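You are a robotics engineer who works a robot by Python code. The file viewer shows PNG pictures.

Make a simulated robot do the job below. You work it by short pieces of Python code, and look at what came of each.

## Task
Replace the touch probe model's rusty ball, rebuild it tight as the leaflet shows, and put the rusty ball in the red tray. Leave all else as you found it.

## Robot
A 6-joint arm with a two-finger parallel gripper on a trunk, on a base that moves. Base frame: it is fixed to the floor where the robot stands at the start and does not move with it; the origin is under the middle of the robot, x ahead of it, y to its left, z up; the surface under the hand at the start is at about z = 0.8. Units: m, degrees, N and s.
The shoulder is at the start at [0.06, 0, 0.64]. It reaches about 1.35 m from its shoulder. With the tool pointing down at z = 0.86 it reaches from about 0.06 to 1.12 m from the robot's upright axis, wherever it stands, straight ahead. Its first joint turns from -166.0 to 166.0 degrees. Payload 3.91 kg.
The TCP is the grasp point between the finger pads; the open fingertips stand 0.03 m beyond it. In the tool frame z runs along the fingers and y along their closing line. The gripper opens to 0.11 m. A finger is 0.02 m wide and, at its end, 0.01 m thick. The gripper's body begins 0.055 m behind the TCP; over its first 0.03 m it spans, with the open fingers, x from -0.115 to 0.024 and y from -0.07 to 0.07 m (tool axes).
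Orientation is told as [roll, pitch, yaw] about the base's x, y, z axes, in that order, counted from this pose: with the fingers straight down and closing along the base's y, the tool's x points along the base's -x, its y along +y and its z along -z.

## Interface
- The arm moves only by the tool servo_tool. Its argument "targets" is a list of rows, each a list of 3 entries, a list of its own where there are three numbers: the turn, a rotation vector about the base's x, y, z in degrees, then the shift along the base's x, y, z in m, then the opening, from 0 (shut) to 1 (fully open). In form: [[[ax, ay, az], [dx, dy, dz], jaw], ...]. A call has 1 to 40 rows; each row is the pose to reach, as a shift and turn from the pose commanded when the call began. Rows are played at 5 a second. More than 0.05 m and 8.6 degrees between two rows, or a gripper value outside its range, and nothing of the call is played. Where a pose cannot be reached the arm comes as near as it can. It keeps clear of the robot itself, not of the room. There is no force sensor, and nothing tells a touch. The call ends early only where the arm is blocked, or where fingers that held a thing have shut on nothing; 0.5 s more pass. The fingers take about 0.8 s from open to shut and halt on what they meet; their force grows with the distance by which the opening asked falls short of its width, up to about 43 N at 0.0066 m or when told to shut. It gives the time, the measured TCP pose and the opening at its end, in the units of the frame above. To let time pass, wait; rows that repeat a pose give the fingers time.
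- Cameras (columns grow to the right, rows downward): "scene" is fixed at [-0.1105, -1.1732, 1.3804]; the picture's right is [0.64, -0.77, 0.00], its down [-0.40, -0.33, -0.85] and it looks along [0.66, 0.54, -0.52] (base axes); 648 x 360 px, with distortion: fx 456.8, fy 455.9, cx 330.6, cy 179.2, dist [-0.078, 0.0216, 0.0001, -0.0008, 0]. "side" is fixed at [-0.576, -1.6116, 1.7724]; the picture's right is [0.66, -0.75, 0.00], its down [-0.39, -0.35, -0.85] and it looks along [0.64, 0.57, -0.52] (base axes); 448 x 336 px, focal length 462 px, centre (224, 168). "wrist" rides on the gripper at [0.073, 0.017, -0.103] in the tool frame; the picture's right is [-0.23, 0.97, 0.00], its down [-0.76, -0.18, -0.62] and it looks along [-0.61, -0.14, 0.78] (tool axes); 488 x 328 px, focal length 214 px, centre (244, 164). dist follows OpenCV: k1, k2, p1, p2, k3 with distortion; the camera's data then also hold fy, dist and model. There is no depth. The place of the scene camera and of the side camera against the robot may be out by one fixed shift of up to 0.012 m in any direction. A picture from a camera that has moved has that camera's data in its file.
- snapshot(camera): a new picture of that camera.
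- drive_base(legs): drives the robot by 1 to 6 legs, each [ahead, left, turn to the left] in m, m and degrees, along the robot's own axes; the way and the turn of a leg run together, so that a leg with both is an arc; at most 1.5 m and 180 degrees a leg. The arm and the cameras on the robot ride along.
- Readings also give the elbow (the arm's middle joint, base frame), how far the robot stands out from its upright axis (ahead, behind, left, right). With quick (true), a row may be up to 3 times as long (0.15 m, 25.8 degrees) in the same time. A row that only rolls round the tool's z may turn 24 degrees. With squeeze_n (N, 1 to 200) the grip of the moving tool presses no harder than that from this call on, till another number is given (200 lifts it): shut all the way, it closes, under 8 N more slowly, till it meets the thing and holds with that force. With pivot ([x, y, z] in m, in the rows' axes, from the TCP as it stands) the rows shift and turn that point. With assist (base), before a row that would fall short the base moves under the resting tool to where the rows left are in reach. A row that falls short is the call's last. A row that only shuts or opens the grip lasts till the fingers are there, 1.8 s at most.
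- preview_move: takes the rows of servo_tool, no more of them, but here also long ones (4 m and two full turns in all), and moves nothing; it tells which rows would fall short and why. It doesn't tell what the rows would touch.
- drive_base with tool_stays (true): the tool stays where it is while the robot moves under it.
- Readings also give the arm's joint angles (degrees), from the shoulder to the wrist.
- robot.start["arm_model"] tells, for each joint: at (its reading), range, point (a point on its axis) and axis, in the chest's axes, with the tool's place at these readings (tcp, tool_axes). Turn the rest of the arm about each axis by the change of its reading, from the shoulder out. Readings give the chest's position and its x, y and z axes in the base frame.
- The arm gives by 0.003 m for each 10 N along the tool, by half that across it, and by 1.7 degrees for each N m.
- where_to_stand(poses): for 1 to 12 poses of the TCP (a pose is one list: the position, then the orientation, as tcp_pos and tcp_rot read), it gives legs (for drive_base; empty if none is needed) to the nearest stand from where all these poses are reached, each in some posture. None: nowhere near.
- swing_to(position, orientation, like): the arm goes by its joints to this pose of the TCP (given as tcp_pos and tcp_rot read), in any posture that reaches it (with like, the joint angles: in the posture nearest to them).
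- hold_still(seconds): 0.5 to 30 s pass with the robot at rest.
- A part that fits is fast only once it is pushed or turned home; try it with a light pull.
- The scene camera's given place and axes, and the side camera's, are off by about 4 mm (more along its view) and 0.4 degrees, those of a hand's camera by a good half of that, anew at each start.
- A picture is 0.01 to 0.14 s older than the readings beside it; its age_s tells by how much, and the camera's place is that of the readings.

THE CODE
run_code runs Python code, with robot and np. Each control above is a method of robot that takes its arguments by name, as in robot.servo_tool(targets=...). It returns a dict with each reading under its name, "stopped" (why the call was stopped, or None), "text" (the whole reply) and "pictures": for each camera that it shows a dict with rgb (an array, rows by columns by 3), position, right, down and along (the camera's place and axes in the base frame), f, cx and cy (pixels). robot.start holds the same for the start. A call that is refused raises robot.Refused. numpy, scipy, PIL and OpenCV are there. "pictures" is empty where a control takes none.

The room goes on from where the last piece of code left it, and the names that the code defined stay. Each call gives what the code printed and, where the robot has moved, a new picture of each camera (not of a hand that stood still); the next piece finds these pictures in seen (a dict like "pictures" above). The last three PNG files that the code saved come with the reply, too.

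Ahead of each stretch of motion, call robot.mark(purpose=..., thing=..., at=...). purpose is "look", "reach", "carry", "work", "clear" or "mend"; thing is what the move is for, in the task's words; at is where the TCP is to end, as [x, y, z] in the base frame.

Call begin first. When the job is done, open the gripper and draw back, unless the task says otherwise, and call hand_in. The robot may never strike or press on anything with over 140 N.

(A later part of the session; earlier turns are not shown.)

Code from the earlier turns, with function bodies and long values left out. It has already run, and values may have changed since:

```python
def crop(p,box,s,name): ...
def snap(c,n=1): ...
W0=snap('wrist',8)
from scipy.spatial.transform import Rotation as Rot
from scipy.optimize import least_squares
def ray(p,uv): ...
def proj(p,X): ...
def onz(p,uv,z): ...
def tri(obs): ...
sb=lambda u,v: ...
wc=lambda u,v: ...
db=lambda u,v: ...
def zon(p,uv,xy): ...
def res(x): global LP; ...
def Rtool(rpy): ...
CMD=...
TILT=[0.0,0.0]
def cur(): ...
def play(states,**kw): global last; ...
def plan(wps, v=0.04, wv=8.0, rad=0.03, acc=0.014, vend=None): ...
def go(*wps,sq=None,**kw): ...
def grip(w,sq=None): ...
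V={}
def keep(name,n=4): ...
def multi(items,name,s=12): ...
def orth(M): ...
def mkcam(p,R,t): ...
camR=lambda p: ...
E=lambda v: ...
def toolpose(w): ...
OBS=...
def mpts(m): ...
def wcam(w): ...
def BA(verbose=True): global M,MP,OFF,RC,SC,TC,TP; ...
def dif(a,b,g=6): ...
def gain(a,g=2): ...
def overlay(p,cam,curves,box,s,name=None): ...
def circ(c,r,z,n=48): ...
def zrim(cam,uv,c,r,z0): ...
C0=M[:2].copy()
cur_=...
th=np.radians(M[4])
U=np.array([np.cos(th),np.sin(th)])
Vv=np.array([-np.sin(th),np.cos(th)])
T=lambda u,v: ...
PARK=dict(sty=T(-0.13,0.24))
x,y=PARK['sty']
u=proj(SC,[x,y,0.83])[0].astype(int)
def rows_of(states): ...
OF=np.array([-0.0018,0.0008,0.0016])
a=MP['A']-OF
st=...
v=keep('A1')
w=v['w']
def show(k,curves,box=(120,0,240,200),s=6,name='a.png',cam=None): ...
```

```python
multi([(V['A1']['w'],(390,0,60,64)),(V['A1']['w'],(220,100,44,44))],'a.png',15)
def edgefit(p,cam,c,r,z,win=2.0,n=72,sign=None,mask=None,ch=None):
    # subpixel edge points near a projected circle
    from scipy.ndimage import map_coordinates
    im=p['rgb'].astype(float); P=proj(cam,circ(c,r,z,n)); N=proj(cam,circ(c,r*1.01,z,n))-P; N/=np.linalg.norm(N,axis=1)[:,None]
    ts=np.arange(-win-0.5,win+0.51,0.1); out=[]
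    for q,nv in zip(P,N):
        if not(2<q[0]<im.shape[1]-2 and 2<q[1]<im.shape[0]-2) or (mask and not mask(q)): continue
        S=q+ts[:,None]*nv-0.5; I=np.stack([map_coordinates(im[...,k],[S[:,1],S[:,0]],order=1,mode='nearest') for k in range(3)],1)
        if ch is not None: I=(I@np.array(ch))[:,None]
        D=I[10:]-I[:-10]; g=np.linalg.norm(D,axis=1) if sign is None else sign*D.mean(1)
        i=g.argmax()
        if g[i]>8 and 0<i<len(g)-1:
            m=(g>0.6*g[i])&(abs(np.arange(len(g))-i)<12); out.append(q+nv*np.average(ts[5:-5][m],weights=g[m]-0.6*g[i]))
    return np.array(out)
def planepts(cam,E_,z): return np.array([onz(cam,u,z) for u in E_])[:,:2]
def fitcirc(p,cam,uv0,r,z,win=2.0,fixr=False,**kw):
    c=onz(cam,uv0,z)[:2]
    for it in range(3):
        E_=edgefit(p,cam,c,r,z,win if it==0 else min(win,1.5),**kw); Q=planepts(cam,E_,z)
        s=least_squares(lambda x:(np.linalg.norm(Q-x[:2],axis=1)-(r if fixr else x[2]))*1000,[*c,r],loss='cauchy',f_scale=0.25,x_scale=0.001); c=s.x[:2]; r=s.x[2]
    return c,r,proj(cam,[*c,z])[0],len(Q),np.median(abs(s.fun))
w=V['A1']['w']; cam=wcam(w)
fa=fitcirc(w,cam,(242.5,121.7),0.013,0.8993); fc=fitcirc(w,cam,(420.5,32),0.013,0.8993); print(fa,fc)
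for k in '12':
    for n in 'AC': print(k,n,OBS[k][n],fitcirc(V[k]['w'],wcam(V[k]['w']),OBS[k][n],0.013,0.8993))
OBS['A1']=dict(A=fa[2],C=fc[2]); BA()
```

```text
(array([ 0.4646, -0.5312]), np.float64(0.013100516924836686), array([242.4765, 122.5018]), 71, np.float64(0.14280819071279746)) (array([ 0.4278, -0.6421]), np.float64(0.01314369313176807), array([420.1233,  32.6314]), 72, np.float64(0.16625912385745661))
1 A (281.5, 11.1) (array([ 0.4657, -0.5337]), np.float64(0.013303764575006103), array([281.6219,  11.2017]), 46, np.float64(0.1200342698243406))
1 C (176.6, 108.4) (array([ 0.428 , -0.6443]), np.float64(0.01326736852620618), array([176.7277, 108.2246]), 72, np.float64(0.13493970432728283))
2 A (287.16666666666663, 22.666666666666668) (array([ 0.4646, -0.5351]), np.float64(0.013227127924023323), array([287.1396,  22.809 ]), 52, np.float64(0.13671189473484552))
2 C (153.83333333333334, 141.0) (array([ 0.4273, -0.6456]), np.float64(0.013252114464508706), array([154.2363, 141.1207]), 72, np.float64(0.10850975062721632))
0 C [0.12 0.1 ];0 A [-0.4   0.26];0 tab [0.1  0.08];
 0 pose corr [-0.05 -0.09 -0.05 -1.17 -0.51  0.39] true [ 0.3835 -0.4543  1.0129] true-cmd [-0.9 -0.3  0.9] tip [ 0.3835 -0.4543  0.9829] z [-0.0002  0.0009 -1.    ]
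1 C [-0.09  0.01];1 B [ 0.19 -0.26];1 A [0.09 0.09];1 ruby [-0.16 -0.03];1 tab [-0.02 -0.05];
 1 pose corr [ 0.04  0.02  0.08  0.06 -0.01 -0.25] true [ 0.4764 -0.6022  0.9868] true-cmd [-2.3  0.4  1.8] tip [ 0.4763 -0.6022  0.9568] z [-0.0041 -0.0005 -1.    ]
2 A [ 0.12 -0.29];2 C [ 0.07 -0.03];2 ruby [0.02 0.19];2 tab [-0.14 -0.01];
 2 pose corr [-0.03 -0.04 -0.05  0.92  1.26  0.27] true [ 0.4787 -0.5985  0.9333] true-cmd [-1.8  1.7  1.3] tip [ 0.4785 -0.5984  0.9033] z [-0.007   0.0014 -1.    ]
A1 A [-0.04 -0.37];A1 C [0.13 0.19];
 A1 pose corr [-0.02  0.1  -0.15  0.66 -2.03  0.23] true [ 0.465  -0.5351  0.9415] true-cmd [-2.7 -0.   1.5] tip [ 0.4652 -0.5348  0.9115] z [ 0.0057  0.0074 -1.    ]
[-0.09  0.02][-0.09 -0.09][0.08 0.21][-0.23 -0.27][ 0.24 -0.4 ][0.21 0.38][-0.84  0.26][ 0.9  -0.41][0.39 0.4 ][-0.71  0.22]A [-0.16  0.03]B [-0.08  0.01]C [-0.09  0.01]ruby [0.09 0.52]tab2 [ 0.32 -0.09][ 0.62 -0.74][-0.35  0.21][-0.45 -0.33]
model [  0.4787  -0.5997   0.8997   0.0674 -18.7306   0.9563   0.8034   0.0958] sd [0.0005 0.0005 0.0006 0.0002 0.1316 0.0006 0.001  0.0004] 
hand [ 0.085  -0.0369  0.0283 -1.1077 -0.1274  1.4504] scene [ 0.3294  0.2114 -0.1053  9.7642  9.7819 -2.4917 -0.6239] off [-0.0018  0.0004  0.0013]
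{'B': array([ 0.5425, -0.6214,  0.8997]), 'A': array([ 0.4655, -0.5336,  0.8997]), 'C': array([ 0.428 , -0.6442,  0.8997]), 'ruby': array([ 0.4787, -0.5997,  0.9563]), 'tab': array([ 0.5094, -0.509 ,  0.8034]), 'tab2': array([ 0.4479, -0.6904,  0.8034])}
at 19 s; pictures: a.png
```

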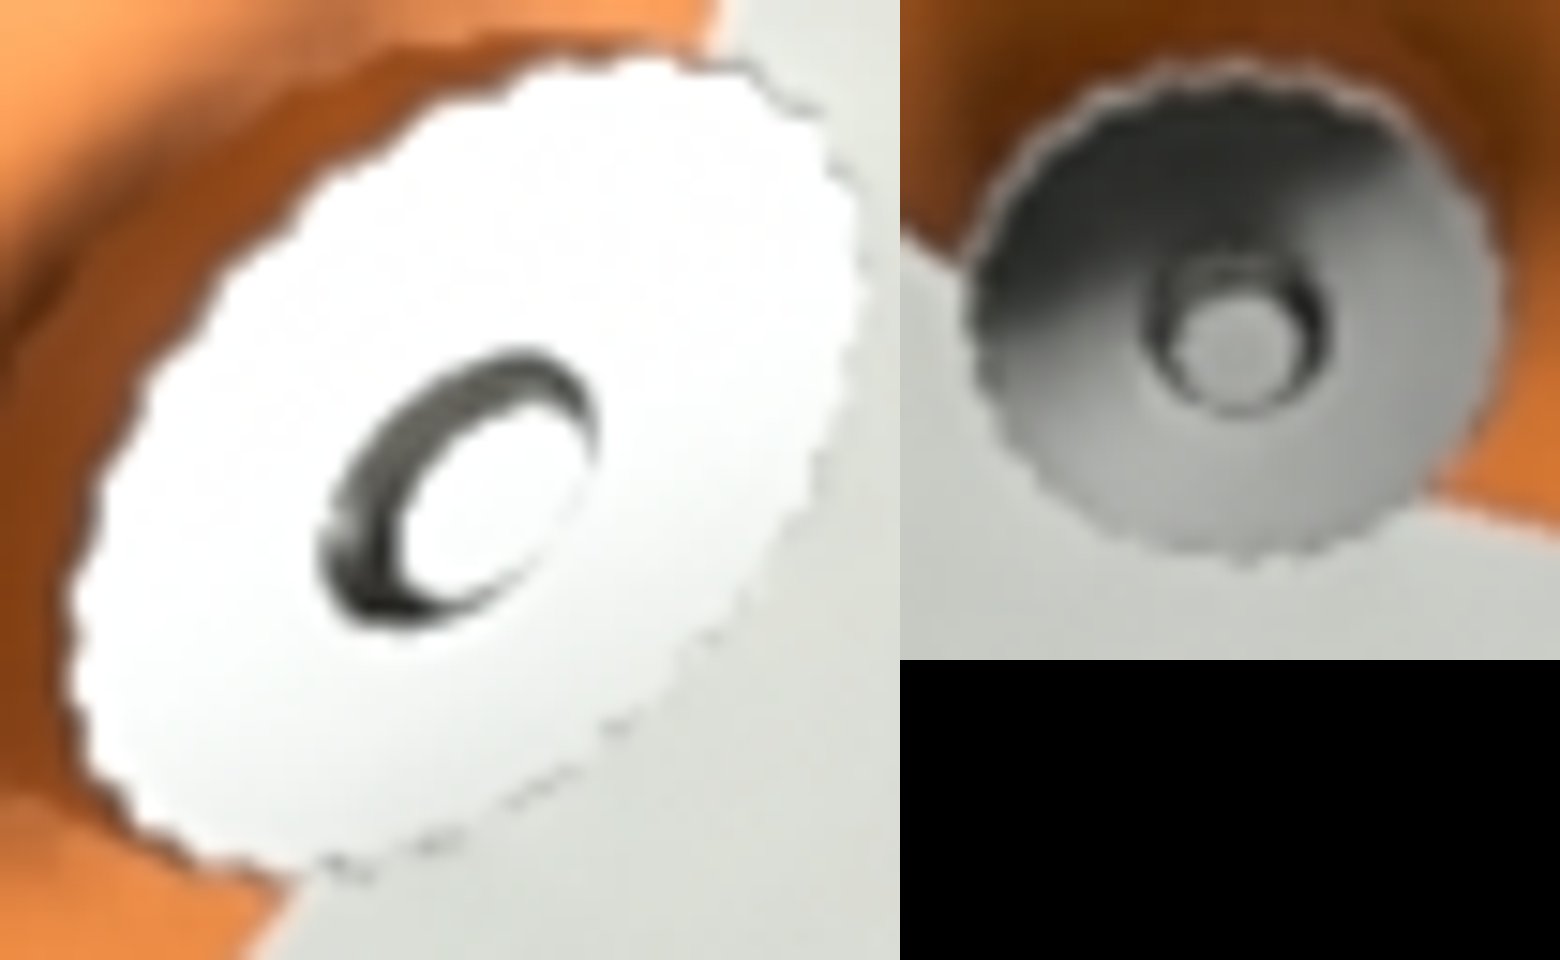

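```python
TILT[:]=[-0.22,-0.07]; TT=[0.32,0.05]
def rows_of(states):
    rows=[]
    for s in states:
        Rn=Rot.from_euler('xyz',[TILT[0],TILT[1],0],degrees=True)*Rot.from_euler('z',s[3],degrees=True)*Rot.from_euler('xyz',[TT[0],TT[1],0],degrees=True)
        rv=(Rn*CMD['R'].inv()).as_rotvec(degrees=True); d=s[3]-CMD['yaw']
        if abs(d)>170 and rv[2]*d<0: rv=rv*(1-360/np.linalg.norm(rv))
        rows.append([[float(v) for v in rv],[float(v) for v in (np.array(s[:3])-CMD['p'])],float(np.clip(s[4]/0.11,0,1))])
    return rows,Rn
HC=mkcam(W0,RC,TC); C0=M[:2].copy()
go([0.4682,-0.5338,0.918,-215,0.042])
def nutpos(k,uv0=(243,133),z=0.020,r0=0.0132,**kw):
    # nut top in tool frame: by assumed height, and by its known size
    w=V[k]['w']; c,r,uv,n,e=fitcirc(w,HC,uv0,r0,z,**kw); X=TC+(np.array([*c,z])-TC)*r0/r
    R=Rtool([0,0,w['cmd'][3]])
    print(k,'uv',np.round(uv,1),'tool mm',np.round(c*1000,2),'r',round(r*1000,2),'by size',np.round(X*1000,1),'world off',np.round((R@[*c,0])[:2]*1000,2),n,round(e,2))
    return c,r
v=keep('A2'); c,r=nutpos('A2',win=3)
show('A2',[circ(c,r,0.02),circ([0,0],0.0002,0.02)],(190,80,110,100),10,cam=HC)
crop(v['s'],(240,125,320,205),10,'b.png')
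```

```text
t 20.2 cmd [   0.4682   -0.5338    0.918  -215.        0.042 ] err mm [-1.6  2.7  2.2] rot [0.4, -0.1, 145.0] open 0.0429 j6 162.4
A2 uv [245.4 135.1] tool mm [0.91 1.43] r 13.38 by size [ 1.9  1.6 18.3] world off [-0.07 -1.69] 59 0.17
at 20 s; pictures: scene, wrist, side, a.png, b.png
```

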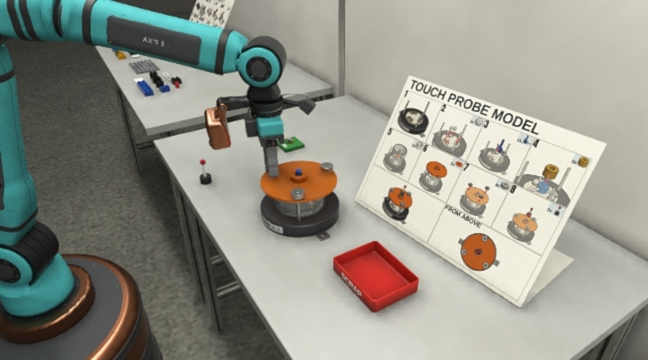

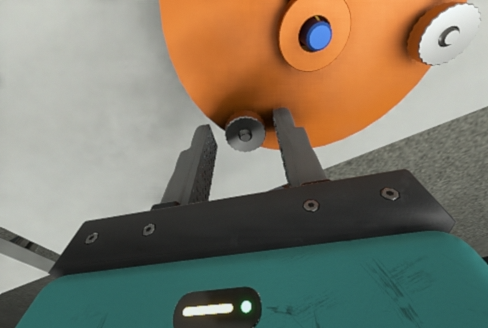

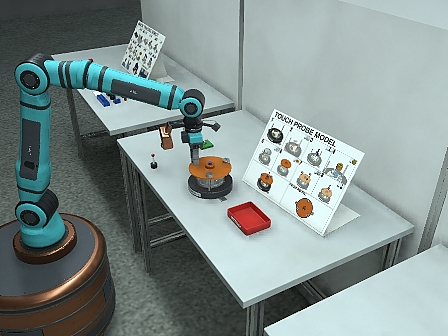

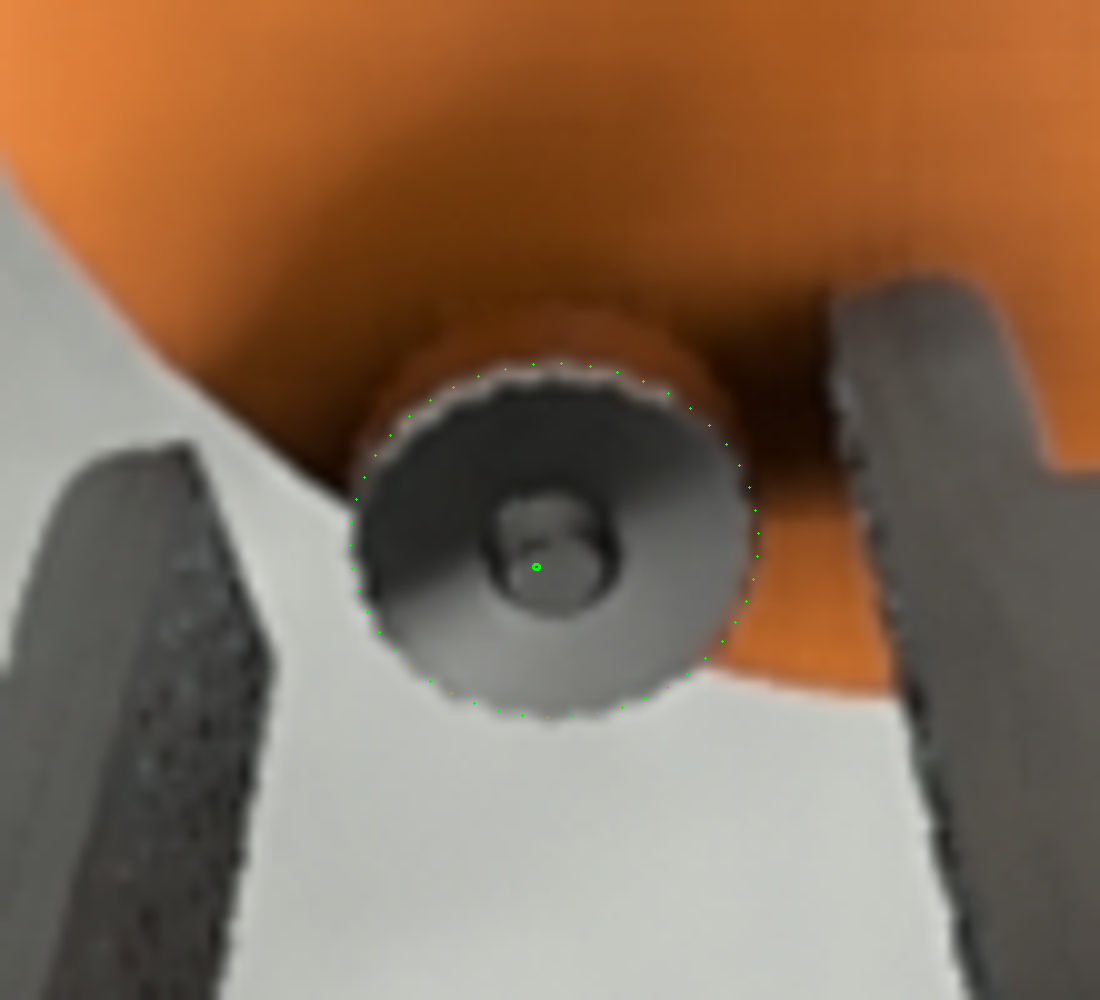

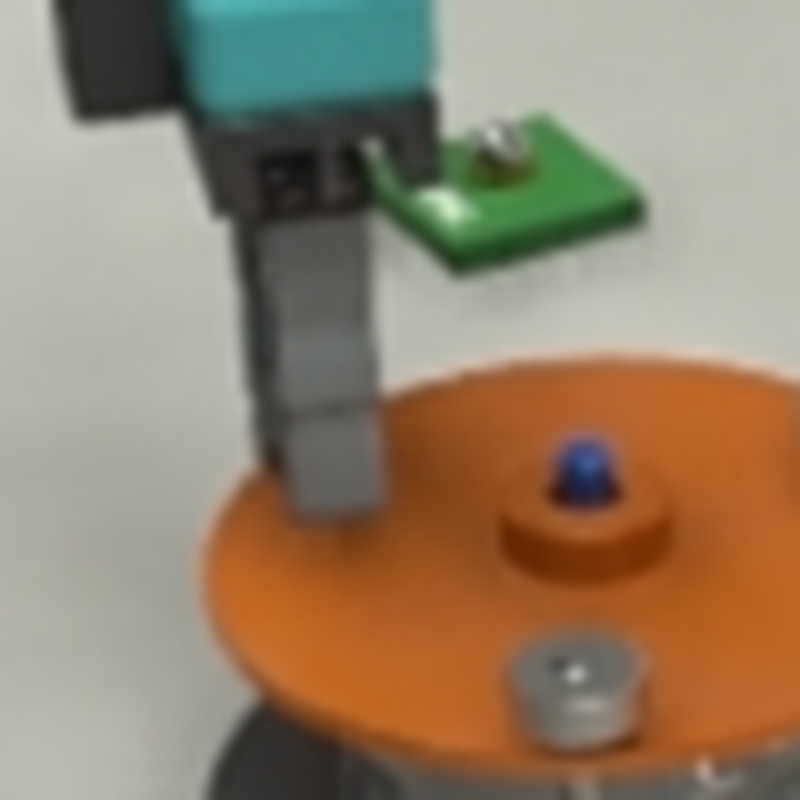

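```python
TILT[:]=[-0.1,-0.1]; TT[:]=[0.1,0.05]
NA=np.array([0.4682,-0.5352])
play([[*NA,0.918,-215,0.034],[*NA,0.918,-215,0.0]],squeeze_n=30)
v=keep('A3'); nutpos('A3')
def turn(yaw,dz=0.0,w=None,xy=None,step=22.0,**kw):
    a=cur(); b=a.copy(); b[3]=yaw; b[2]+=dz
    if xy is not None: b[:2]=xy
    if w is not None: a[4]=b[4]=w
    D=abs(yaw-a[3]); n=int(np.ceil(D/step))+1
    wt=np.ones(n); wt[0]=wt[-1]=0.5; s=np.cumsum(wt)/wt.sum()
    return play([a+(b-a)*k for k in s],quick=True,**kw)
robot.mark(purpose='work',thing='first thumb nut',at=[*MP['A'][:2],0.921])
turn(-45,0.001,step=18)
v2=keep('A4'); nutpos('A4')
def cmpw(ks,box=(200,90,90,80),s=9,name='a.png'): multi([(V[k]['w'],box) for k in ks],name,s)
def cmps(ks,X,s=14,name='b.png',h=28):
    u=proj(SC,X)[0].astype(int); multi([(V[k]['s'],(u[0]-h,u[1]-h,2*h,2*h)) for k in ks],name,s)
cmpw(['A3','A4']); cmps(['A3','A4'],MP['A'])
```

```text
t 21.6 cmd [   0.4682   -0.5352    0.918  -215.        0.    ] err mm [-2.1  0.7  2.2] rot [-0.1, -0.1, 145.2] open 0.0265 j6 162.0
A3 uv [244.2 133.2] tool mm [2.51 1.  ] r 14.03 by size [ 6.6  2.  12.8] world off [ 1.48 -2.26] 40 0.17
t 24.6 cmd [  0.4682  -0.5352   0.919  -45.       0.    ] err mm [-3.2  1.9  1.9] rot [0.0, 0.3, -44.6] open 0.0265 j6 -8.1
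A4 uv [244.2 133. ] tool mm [2.69 1.01] r 14.01 by size [ 6.7  2.  13. ] world off [-1.18  2.62] 42 0.28
at 25 s; pictures: scene, wrist, side, a.png, b.png
```

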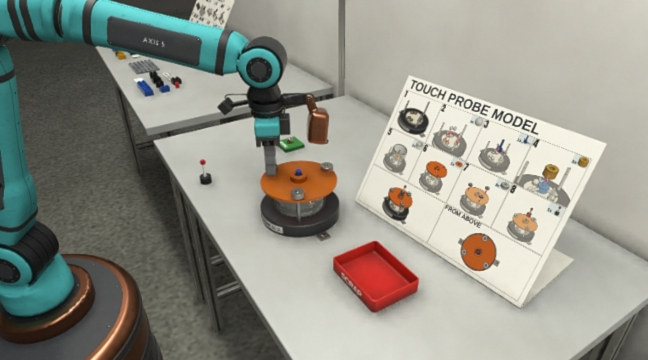

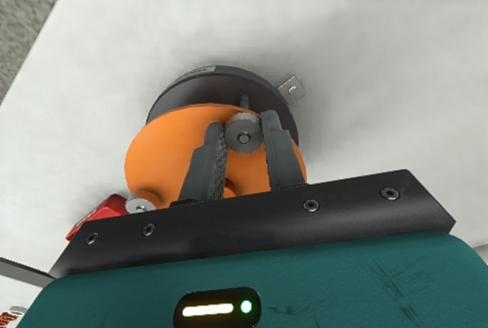

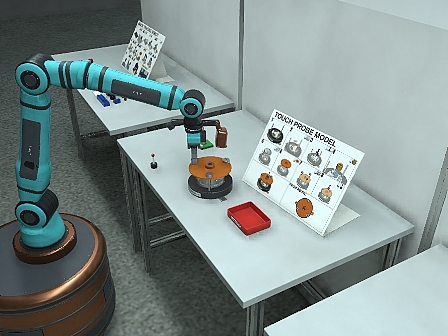

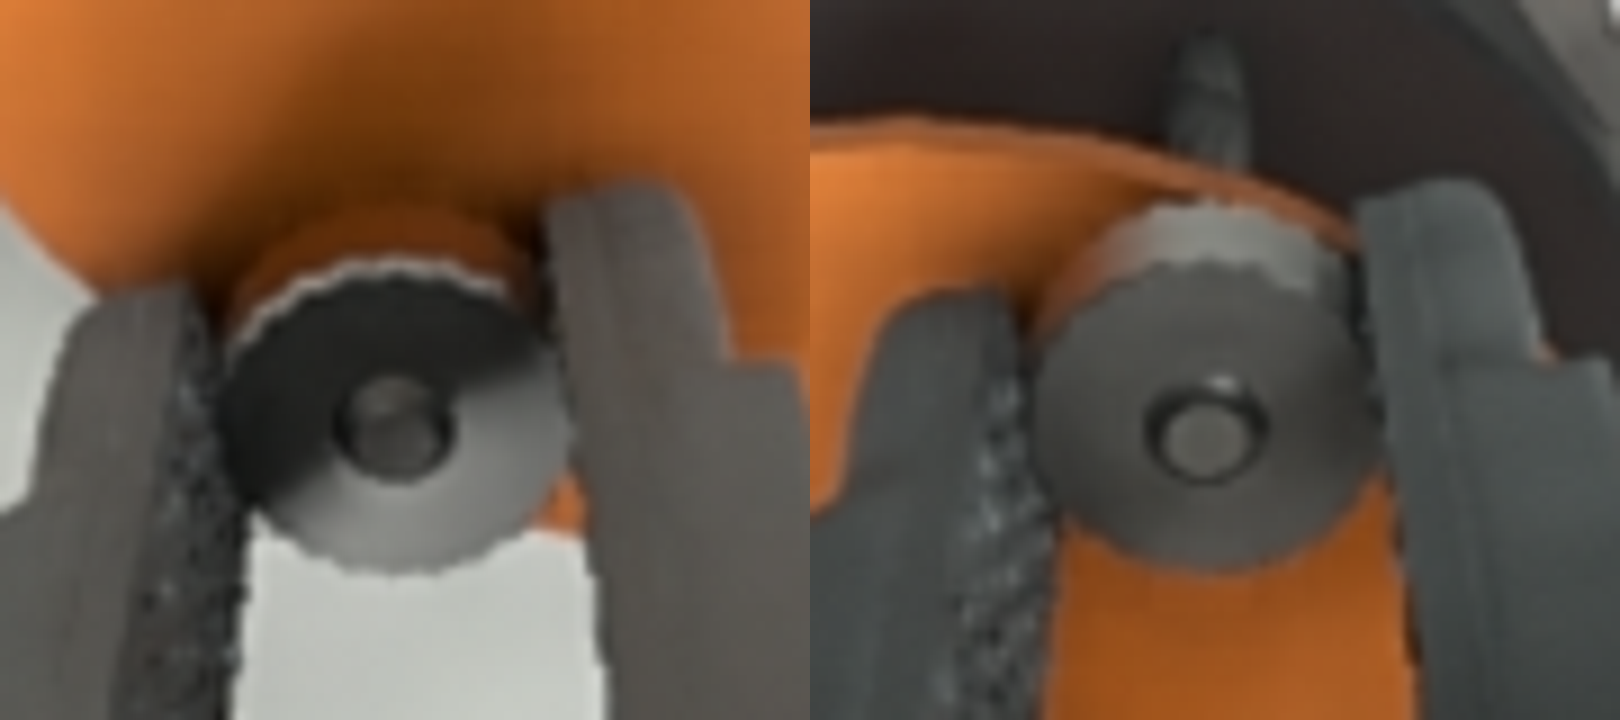

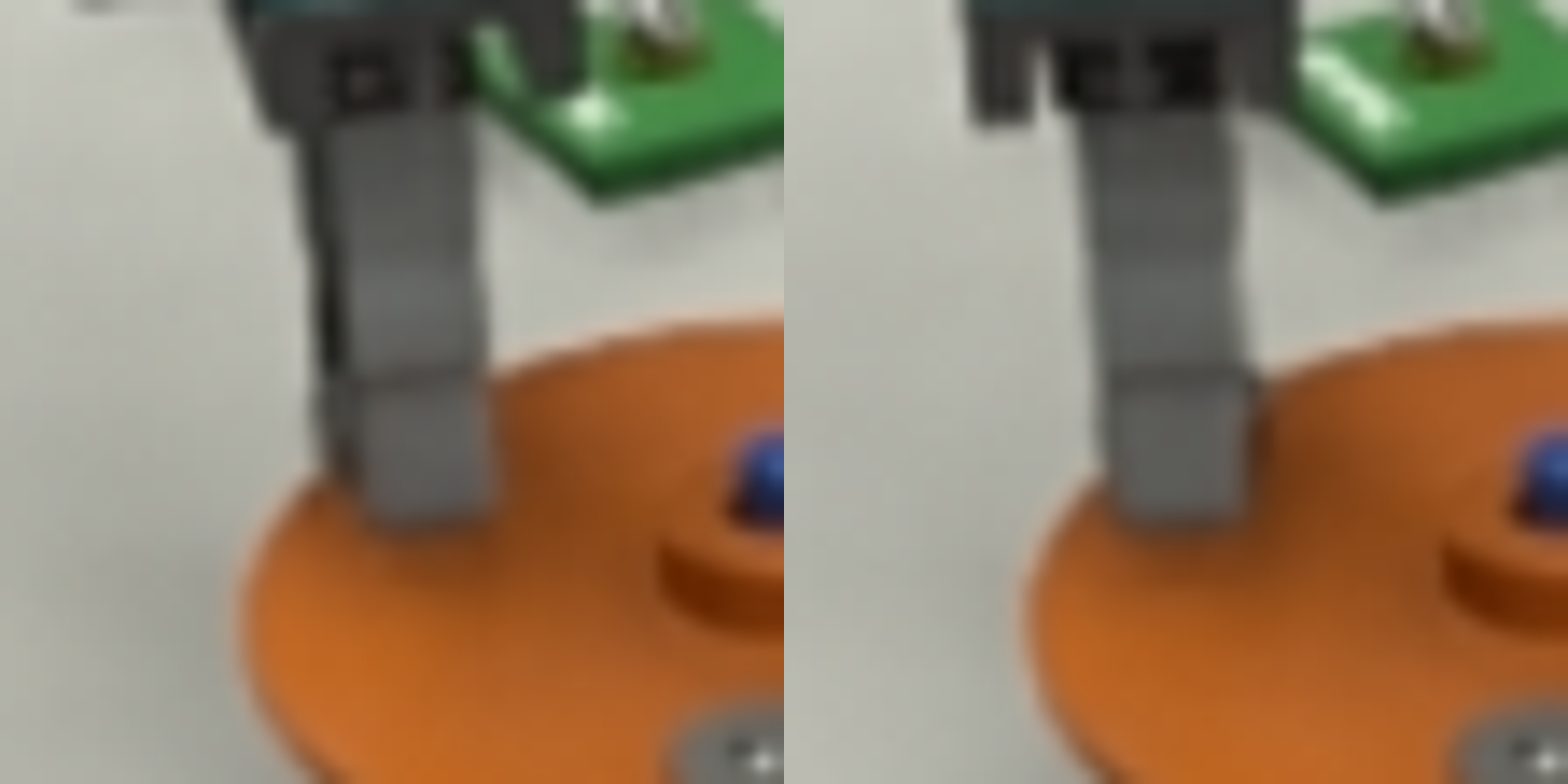

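```python
multi([(gain(V[k]['w'],1.8),(222,110,46,48)) for k in ['A3','A4']],'a.png',18)
for k in ['A3','A4']:
    g=V[k]['w']['rgb'].astype(float).mean(2); print(k); print(np.round(g[128:147,236:253]).astype(int))
print(last['text'])
```

```text
A3
[[ 34  33  33  33  33  33  34  34  34  33  33  33  33  33  33  32  33]
 [ 34  33  33  33  33  32  33  33  33  33  32  33  33  32  33  33  33]
 [ 34  33  34  34  33  31  32  32  31  32  32  32  33  33  33  33  34]
 [ 34  35  35  33  32  35  41  42  41  38  34  32  33  35  36  37  38]
 [ 33  34  33  33  40  54  65  69  65  56  45  33  32  34  37  45  48]
 [ 35  34  30  43  62  72  70  69  64  61  59  48  36  35  43  59  64]
 [ 35  31  27  51  65  73  74  69  62  56  52  44  36  36  58  80  82]
 [ 34  23  30  49  62  73  77  69  58  51  46  40  33  38  73  95  94]
 [ 33  17  29  42  56  60  56  53  53  54  53  43  30  28  62 102 102]
 [ 33  16  23  35  51  52  50  52  57  59  61  55  33  21  60 112 111]
 [ 37  20  20  38  54  54  54  57  61  62  66  66  46  26  64 114 116]
 [ 50  38  22  42  58  56  57  60  63  64  70  74  56  39  81 119 120]
 [ 50  58  41  38  57  58  58  60  64  65  68  67  47  59 105 125 124]
 [ 61  83  81  55  52  57  61  63  67  70  69  58  62  96 124 128 124]
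 [ 74  95 108  96  72  68  60  61  65  66  69  79 108 127 132 127 125]
 [ 86  99 116 121 121 118  95  90  91  90 107 131 137 134 130 126 125]
 [ 95 102 116 124 132 138 140 141 141 137 138 138 135 131 127 125 124]
 [102 108 118 125 132 135 141 142 142 142 138 135 132 129 127 126 124]
 [109 115 121 125 131 134 138 138 138 136 134 132 131 128 127 125 123]]
A4
[[ 77  77  76  77  76  76  76  76  76  77  78  77  77  77  77  75  75]
 [ 77  77  77  76  76  77  79  79  78  79  80  79  77  77  76  75  74]
 [ 76  76  76  76  76  79  79  79  77  78  79  79  78  76  75  75  73]
 [ 75  74  75  76  76  78  77  79  85  91  89  79  76  77  74  73  72]
 [ 73  74  76  73  71  71  70  78  99 125 120  88  70  77  74  71  68]
 [ 73  74  68  59  54  54  52  55  65  84  92  78  56  70  75  69  66]
 [ 74  69  52  44  40  39  48  52  52  51  50  49  43  49  69  67  62]
 [ 71  54  39  34  34  51  71  78  77  75  56  39  34  34  51  63  62]
 [ 71  42  32  35  63  86  87  86  86  88  88  69  45  30  37  59  61]
 [ 72  39  27  49  89  92  86  85  86  86  91  85  57  33  34  56  60]
 [ 71  42  30  59  89  88  84  83  85  84  87  87  67  44  44  59  61]
 [ 71  48  36  65  88  87  84  84  84  84  87  87  69  50  54  63  62]
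 [ 70  58  40  57  85  88  84  84  84  86  88  84  58  49  61  64  65]
 [ 69  67  54  49  68  84  86  86  86  85  82  67  53  61  70  67  65]
 [ 66  66  65  57  46  59  74  82  80  67  60  57  66  72  72  67  66]
 [ 64  64  66  67  64  59  53  55  55  53  63  75  77  75  73  71  69]
 [ 63  63  63  64  67  68  71  74  75  75  76  77  75  74  73  71  70]
 [ 63  63  64  64  67  69  74  75  77  77  76  75  74  73  73  73  72]
 [ 63  65  65  66  67  70  73  74  75  76  75  75  74  74  73  73  74]]
time: 24.6
tcp_pos: [0.465, -0.5333, 0.9209]
tcp_rot: [0.0, 0.3, -44.6]
opening: 0.0265
joint angles: [52.8, 7.8, 0.0, 96.8, 0.0, 75.6, -8.1]
elbow: [0.1357, -0.1004, 1.2201]
joints allow a turn about the tool's z of: [180.0, -160.0]
robot x, y, heading: [0.0007, 0.0001, 0.0]
stands out: [0.572, 0.305, 0.305, 0.654]
chest position: [0.0614, -0.0006, 0.6396]
chest axes: [[1.0, 0.0001, -0.0024], [-0.0001, 1.0, 0.0015], [0.0024, -0.0015, 1.0]]
at 25 s; pictures: a.png
```

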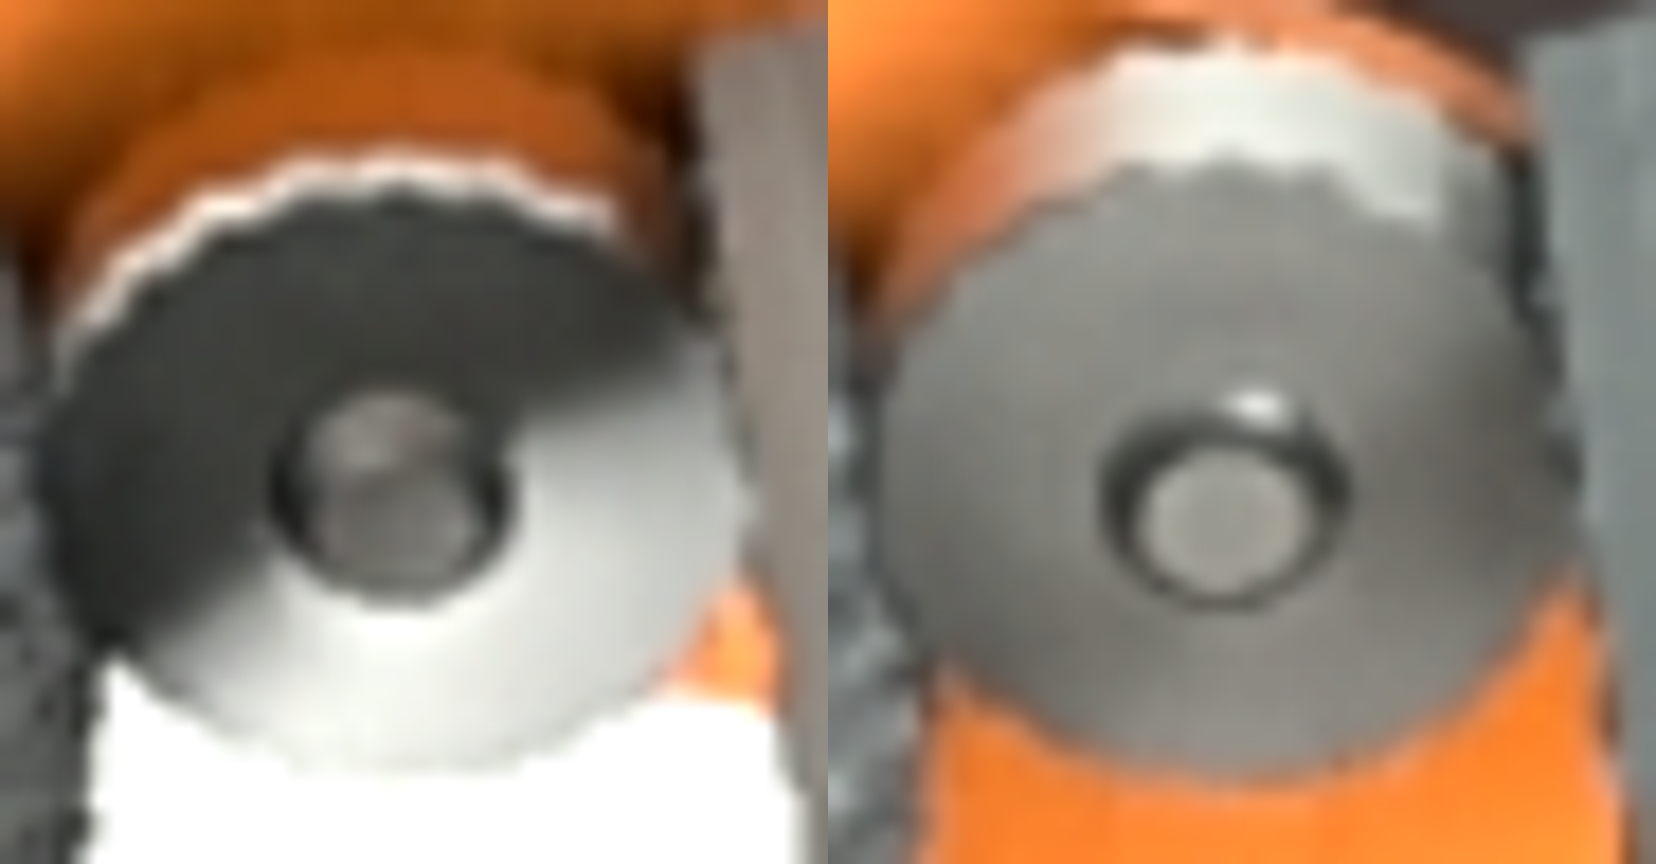

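```python
robot.mark(purpose='work',thing='first thumb nut',at=[*MP['A'][:2],0.925])
go([*NA,0.923,-45,0],v=0.002)
v2=keep('A5')
multi([(gain(V[k]['w'],1.8),(222,104,46,54)) for k in ['A4','A5']],'a.png',18); cmps(['A4','A5'],MP['A'])
print(toolpose(v2['w'])[1]-CMD['p'])
```

```text
t 25.4 cmd [  0.4682  -0.5352   0.923  -45.       0.    ] err mm [-3.1  1.9 -2.1] rot [0.1, 0.4, -44.7] open 0.0265 j6 -8.2
[-0.0029  0.0029 -0.0014]
at 25 s; pictures: scene, wrist, side, a.png, b.png
```

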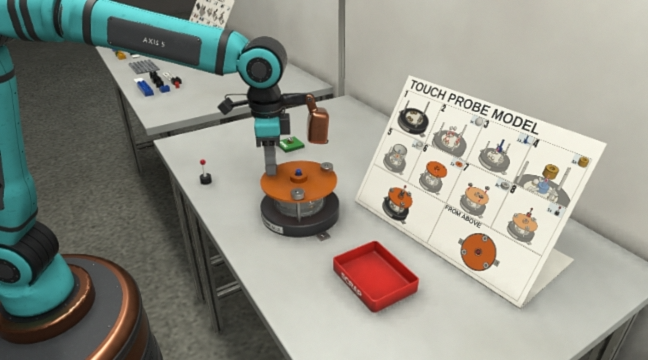

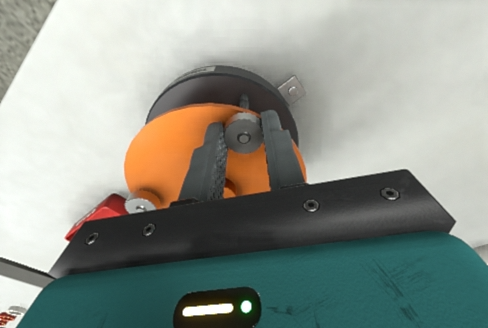

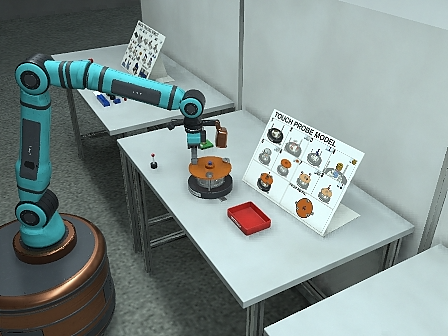

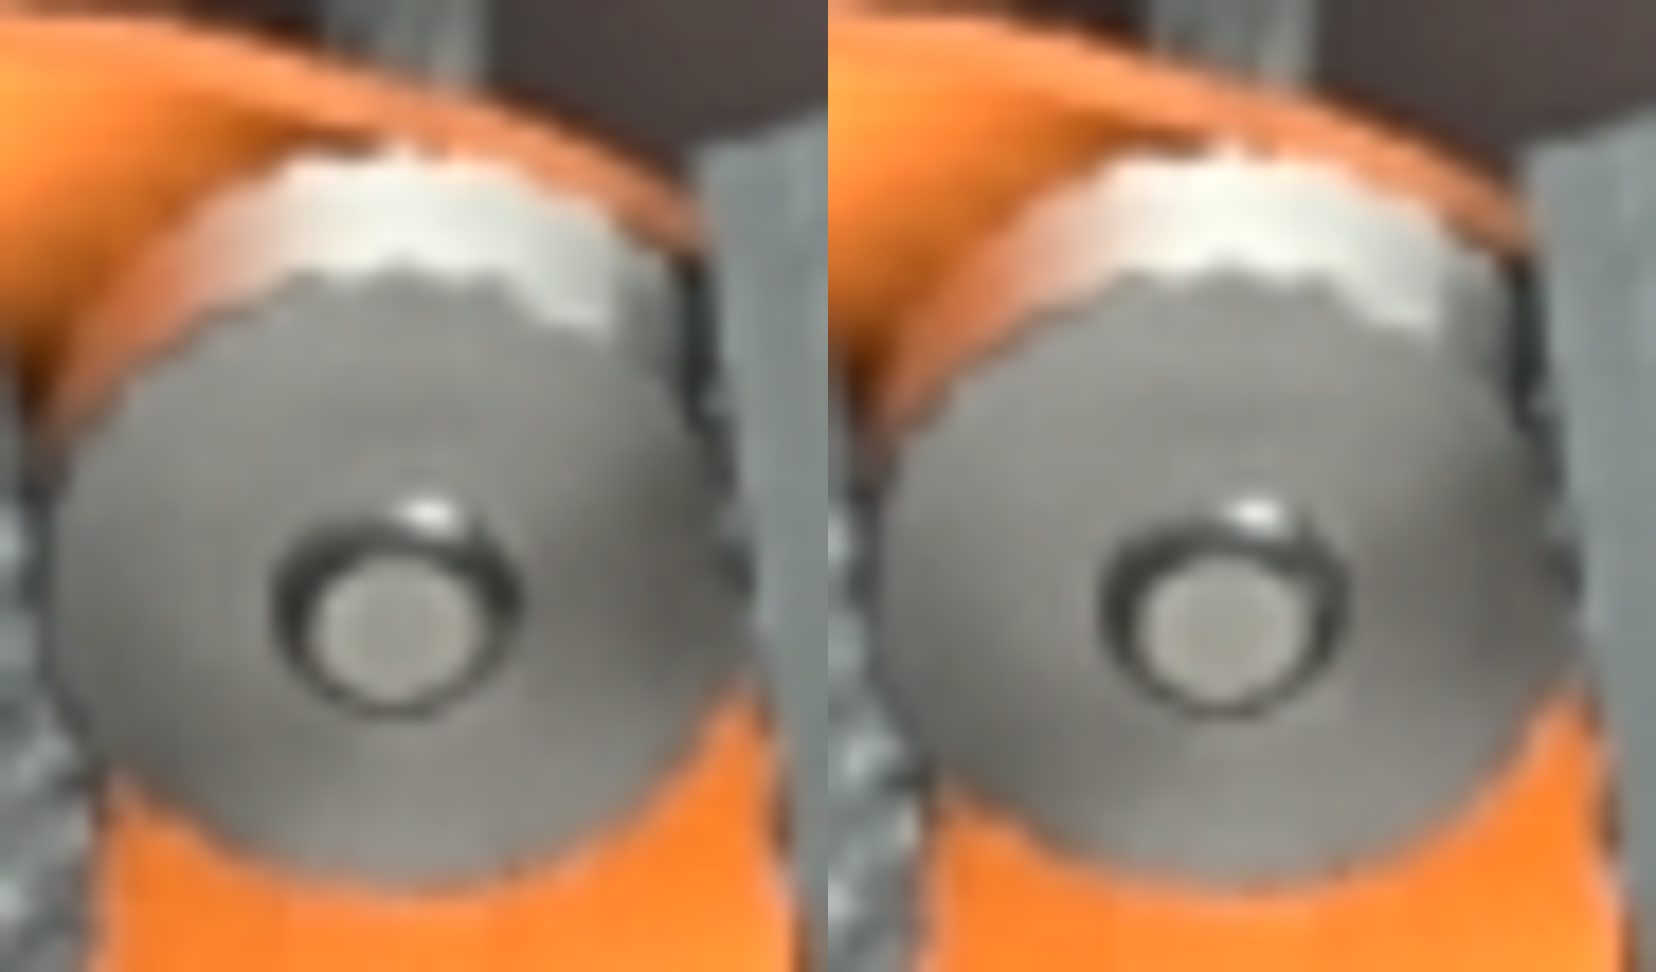

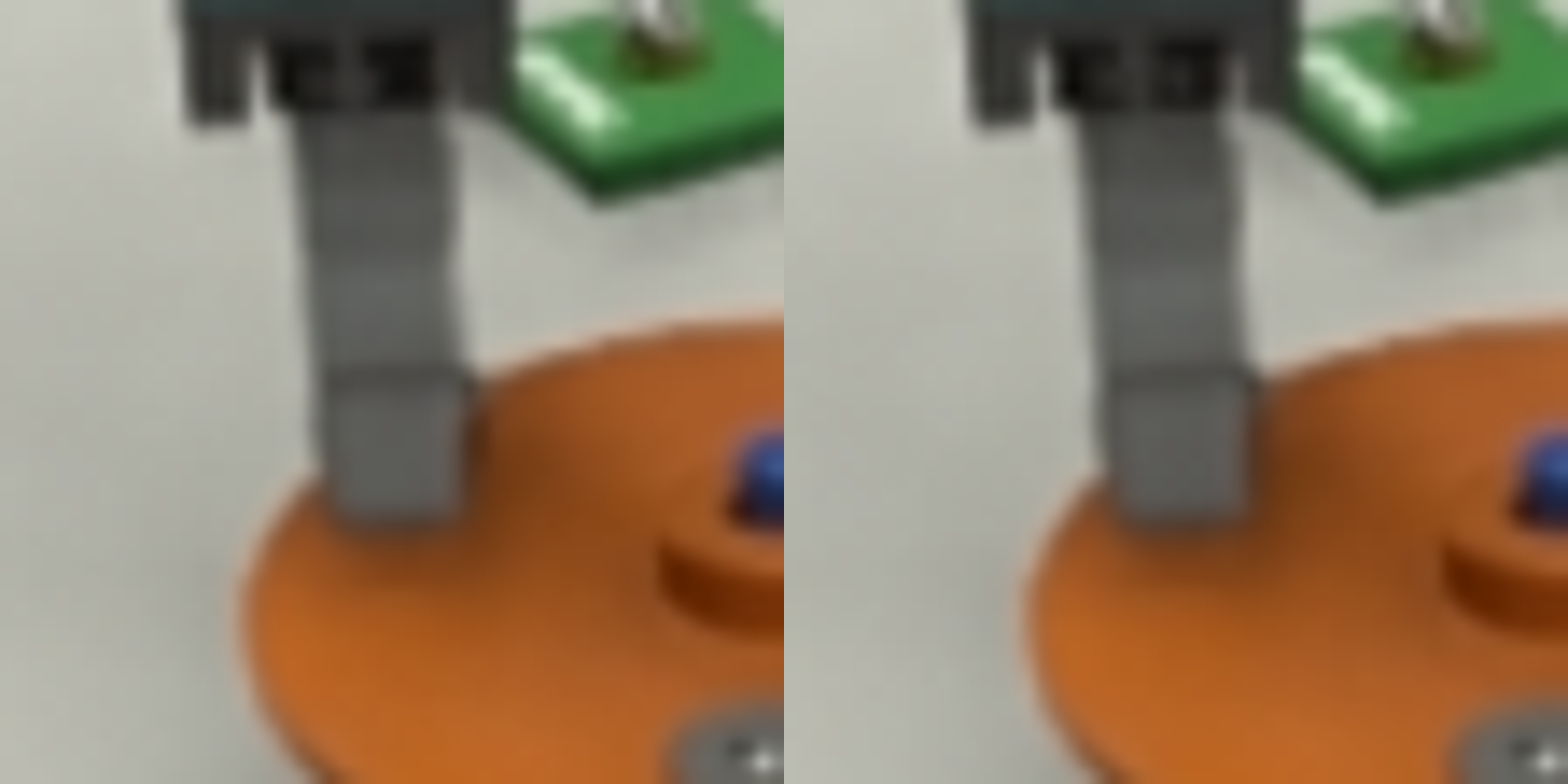

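```python
robot.mark(purpose='work',thing='first thumb nut',at=[*MP['A'][:2],0.923])
turn(115,-0.0012,step=20)
v2=keep('A6')
multi([(gain(V[k]['w'],1.5),(222,104,46,54)) for k in ['A5','A6']],'a.png',18); cmps(['A3','A6'],MP['A'])
print(toolpose(v2['w'])[1]-CMD['p'])
```

```text
t 27.8 cmd [  0.4682  -0.5352   0.9218 115.       0.    ] err mm [-1.9  0.7  0.5] rot [0.1, 0.1, 114.9] open 0.0265 j6 -167.7
[-0.0032  0.0017 -0.0003]
at 28 s; pictures: scene, wrist, side, a.png, b.png
```

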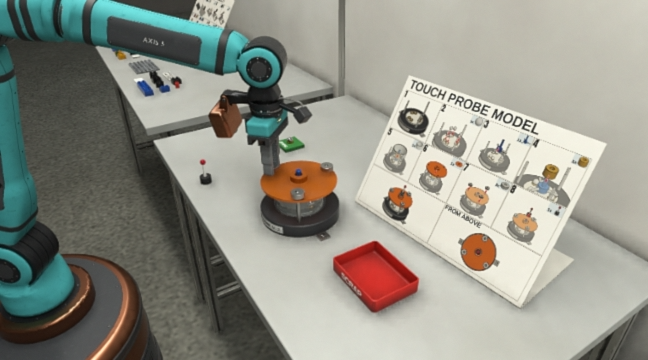

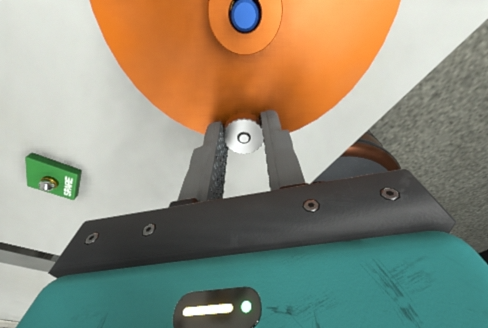

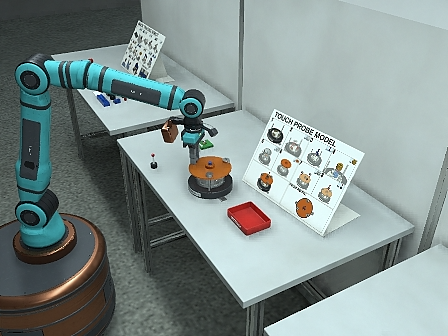

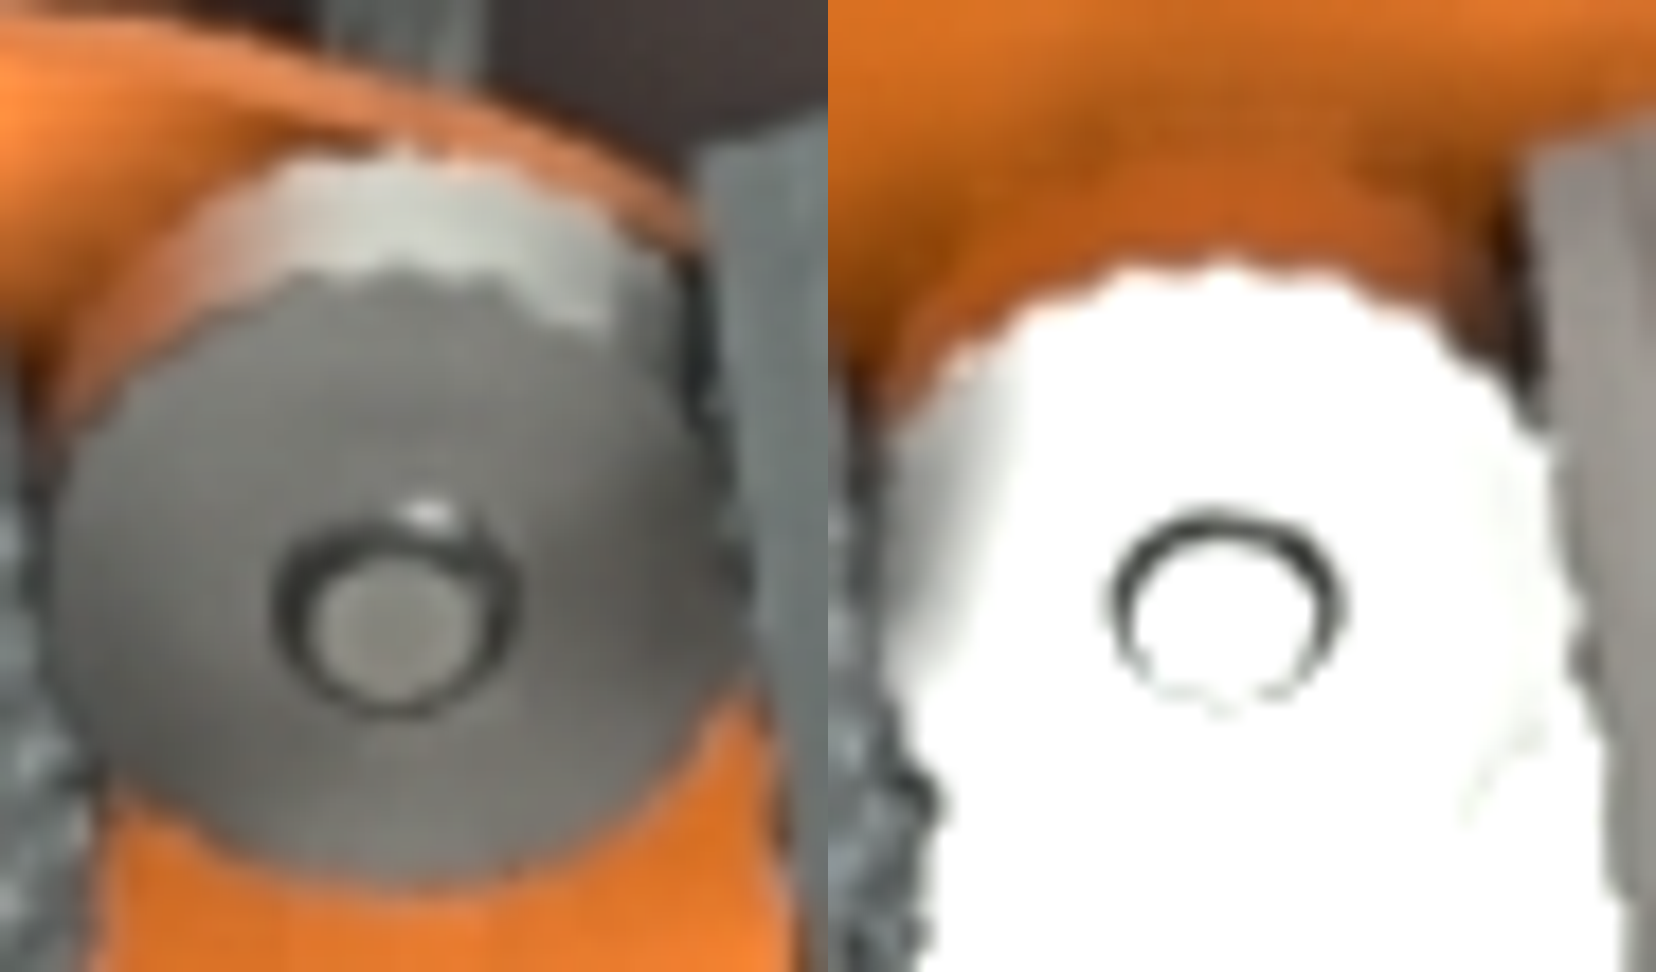

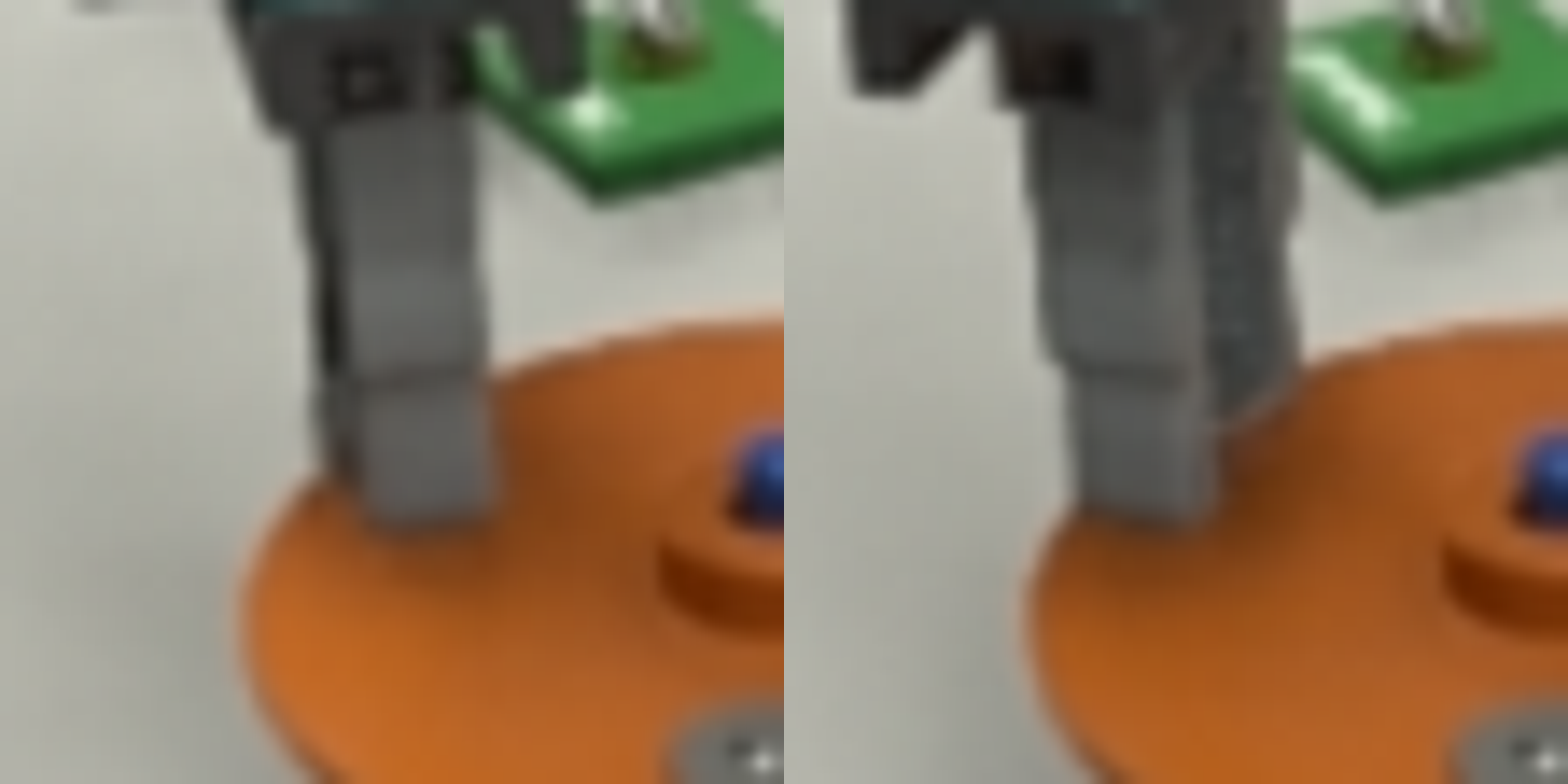

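```python
def tstates(a,b,step=22.0):
    a=np.array(a,float);b=np.array(b,float); n=int(np.ceil(abs(b[3]-a[3])/step))+1
    wt=np.ones(n); wt[0]=wt[-1]=0.5; return [a+(b-a)*k for k in np.cumsum(wt)/wt.sum()]
def rewind(xy,z,yaw,sq=30,w=0.038):
    a=cur(); a[4]=w
    play([a]+tstates(a,[*xy,z,yaw,w],24)+[[*xy,z,yaw,0]],quick=True,squeeze_n=sq)
def zerr(k):
    w=V[k]['w']; z=(toolpose(w)[1]+w['tcp'])/2; print(k,'tcp',z,'err',np.round((z-w['cmd'][:3])*1000,1)); return z
robot.mark(purpose='work',thing='first thumb nut',at=[*MP['A'][:2],0.924])
rewind(NA,0.9193,-215)
keep('A7'); zerr('A7')
turn(115,0.004)
keep('A8'); zerr('A8')
cmpw(['A6','A7','A8'],(222,104,46,54),12); cmps(['A6','A8'],MP['A'])
```

```text
t 32.4 cmd [   0.4682   -0.5352    0.9193 -215.        0.    ] err mm [-0.6  2.   3.8] rot [0.2, 0.0, 144.8] open 0.0265 j6 162.5
A7 tcp [ 0.4673 -0.5334  0.9225] err [-0.9  1.8  3.2]
t 36.2 cmd [  0.4682  -0.5352   0.9233 115.       0.    ] err mm [-1.6  1.  -1.1] rot [0.2, 0.1, 115.2] open 0.0265 j6 -167.9
A8 tcp [ 0.4664 -0.5338  0.9227] err [-1.8  1.4 -0.6]
at 36 s; pictures: scene, wrist, side, a.png, b.png
```

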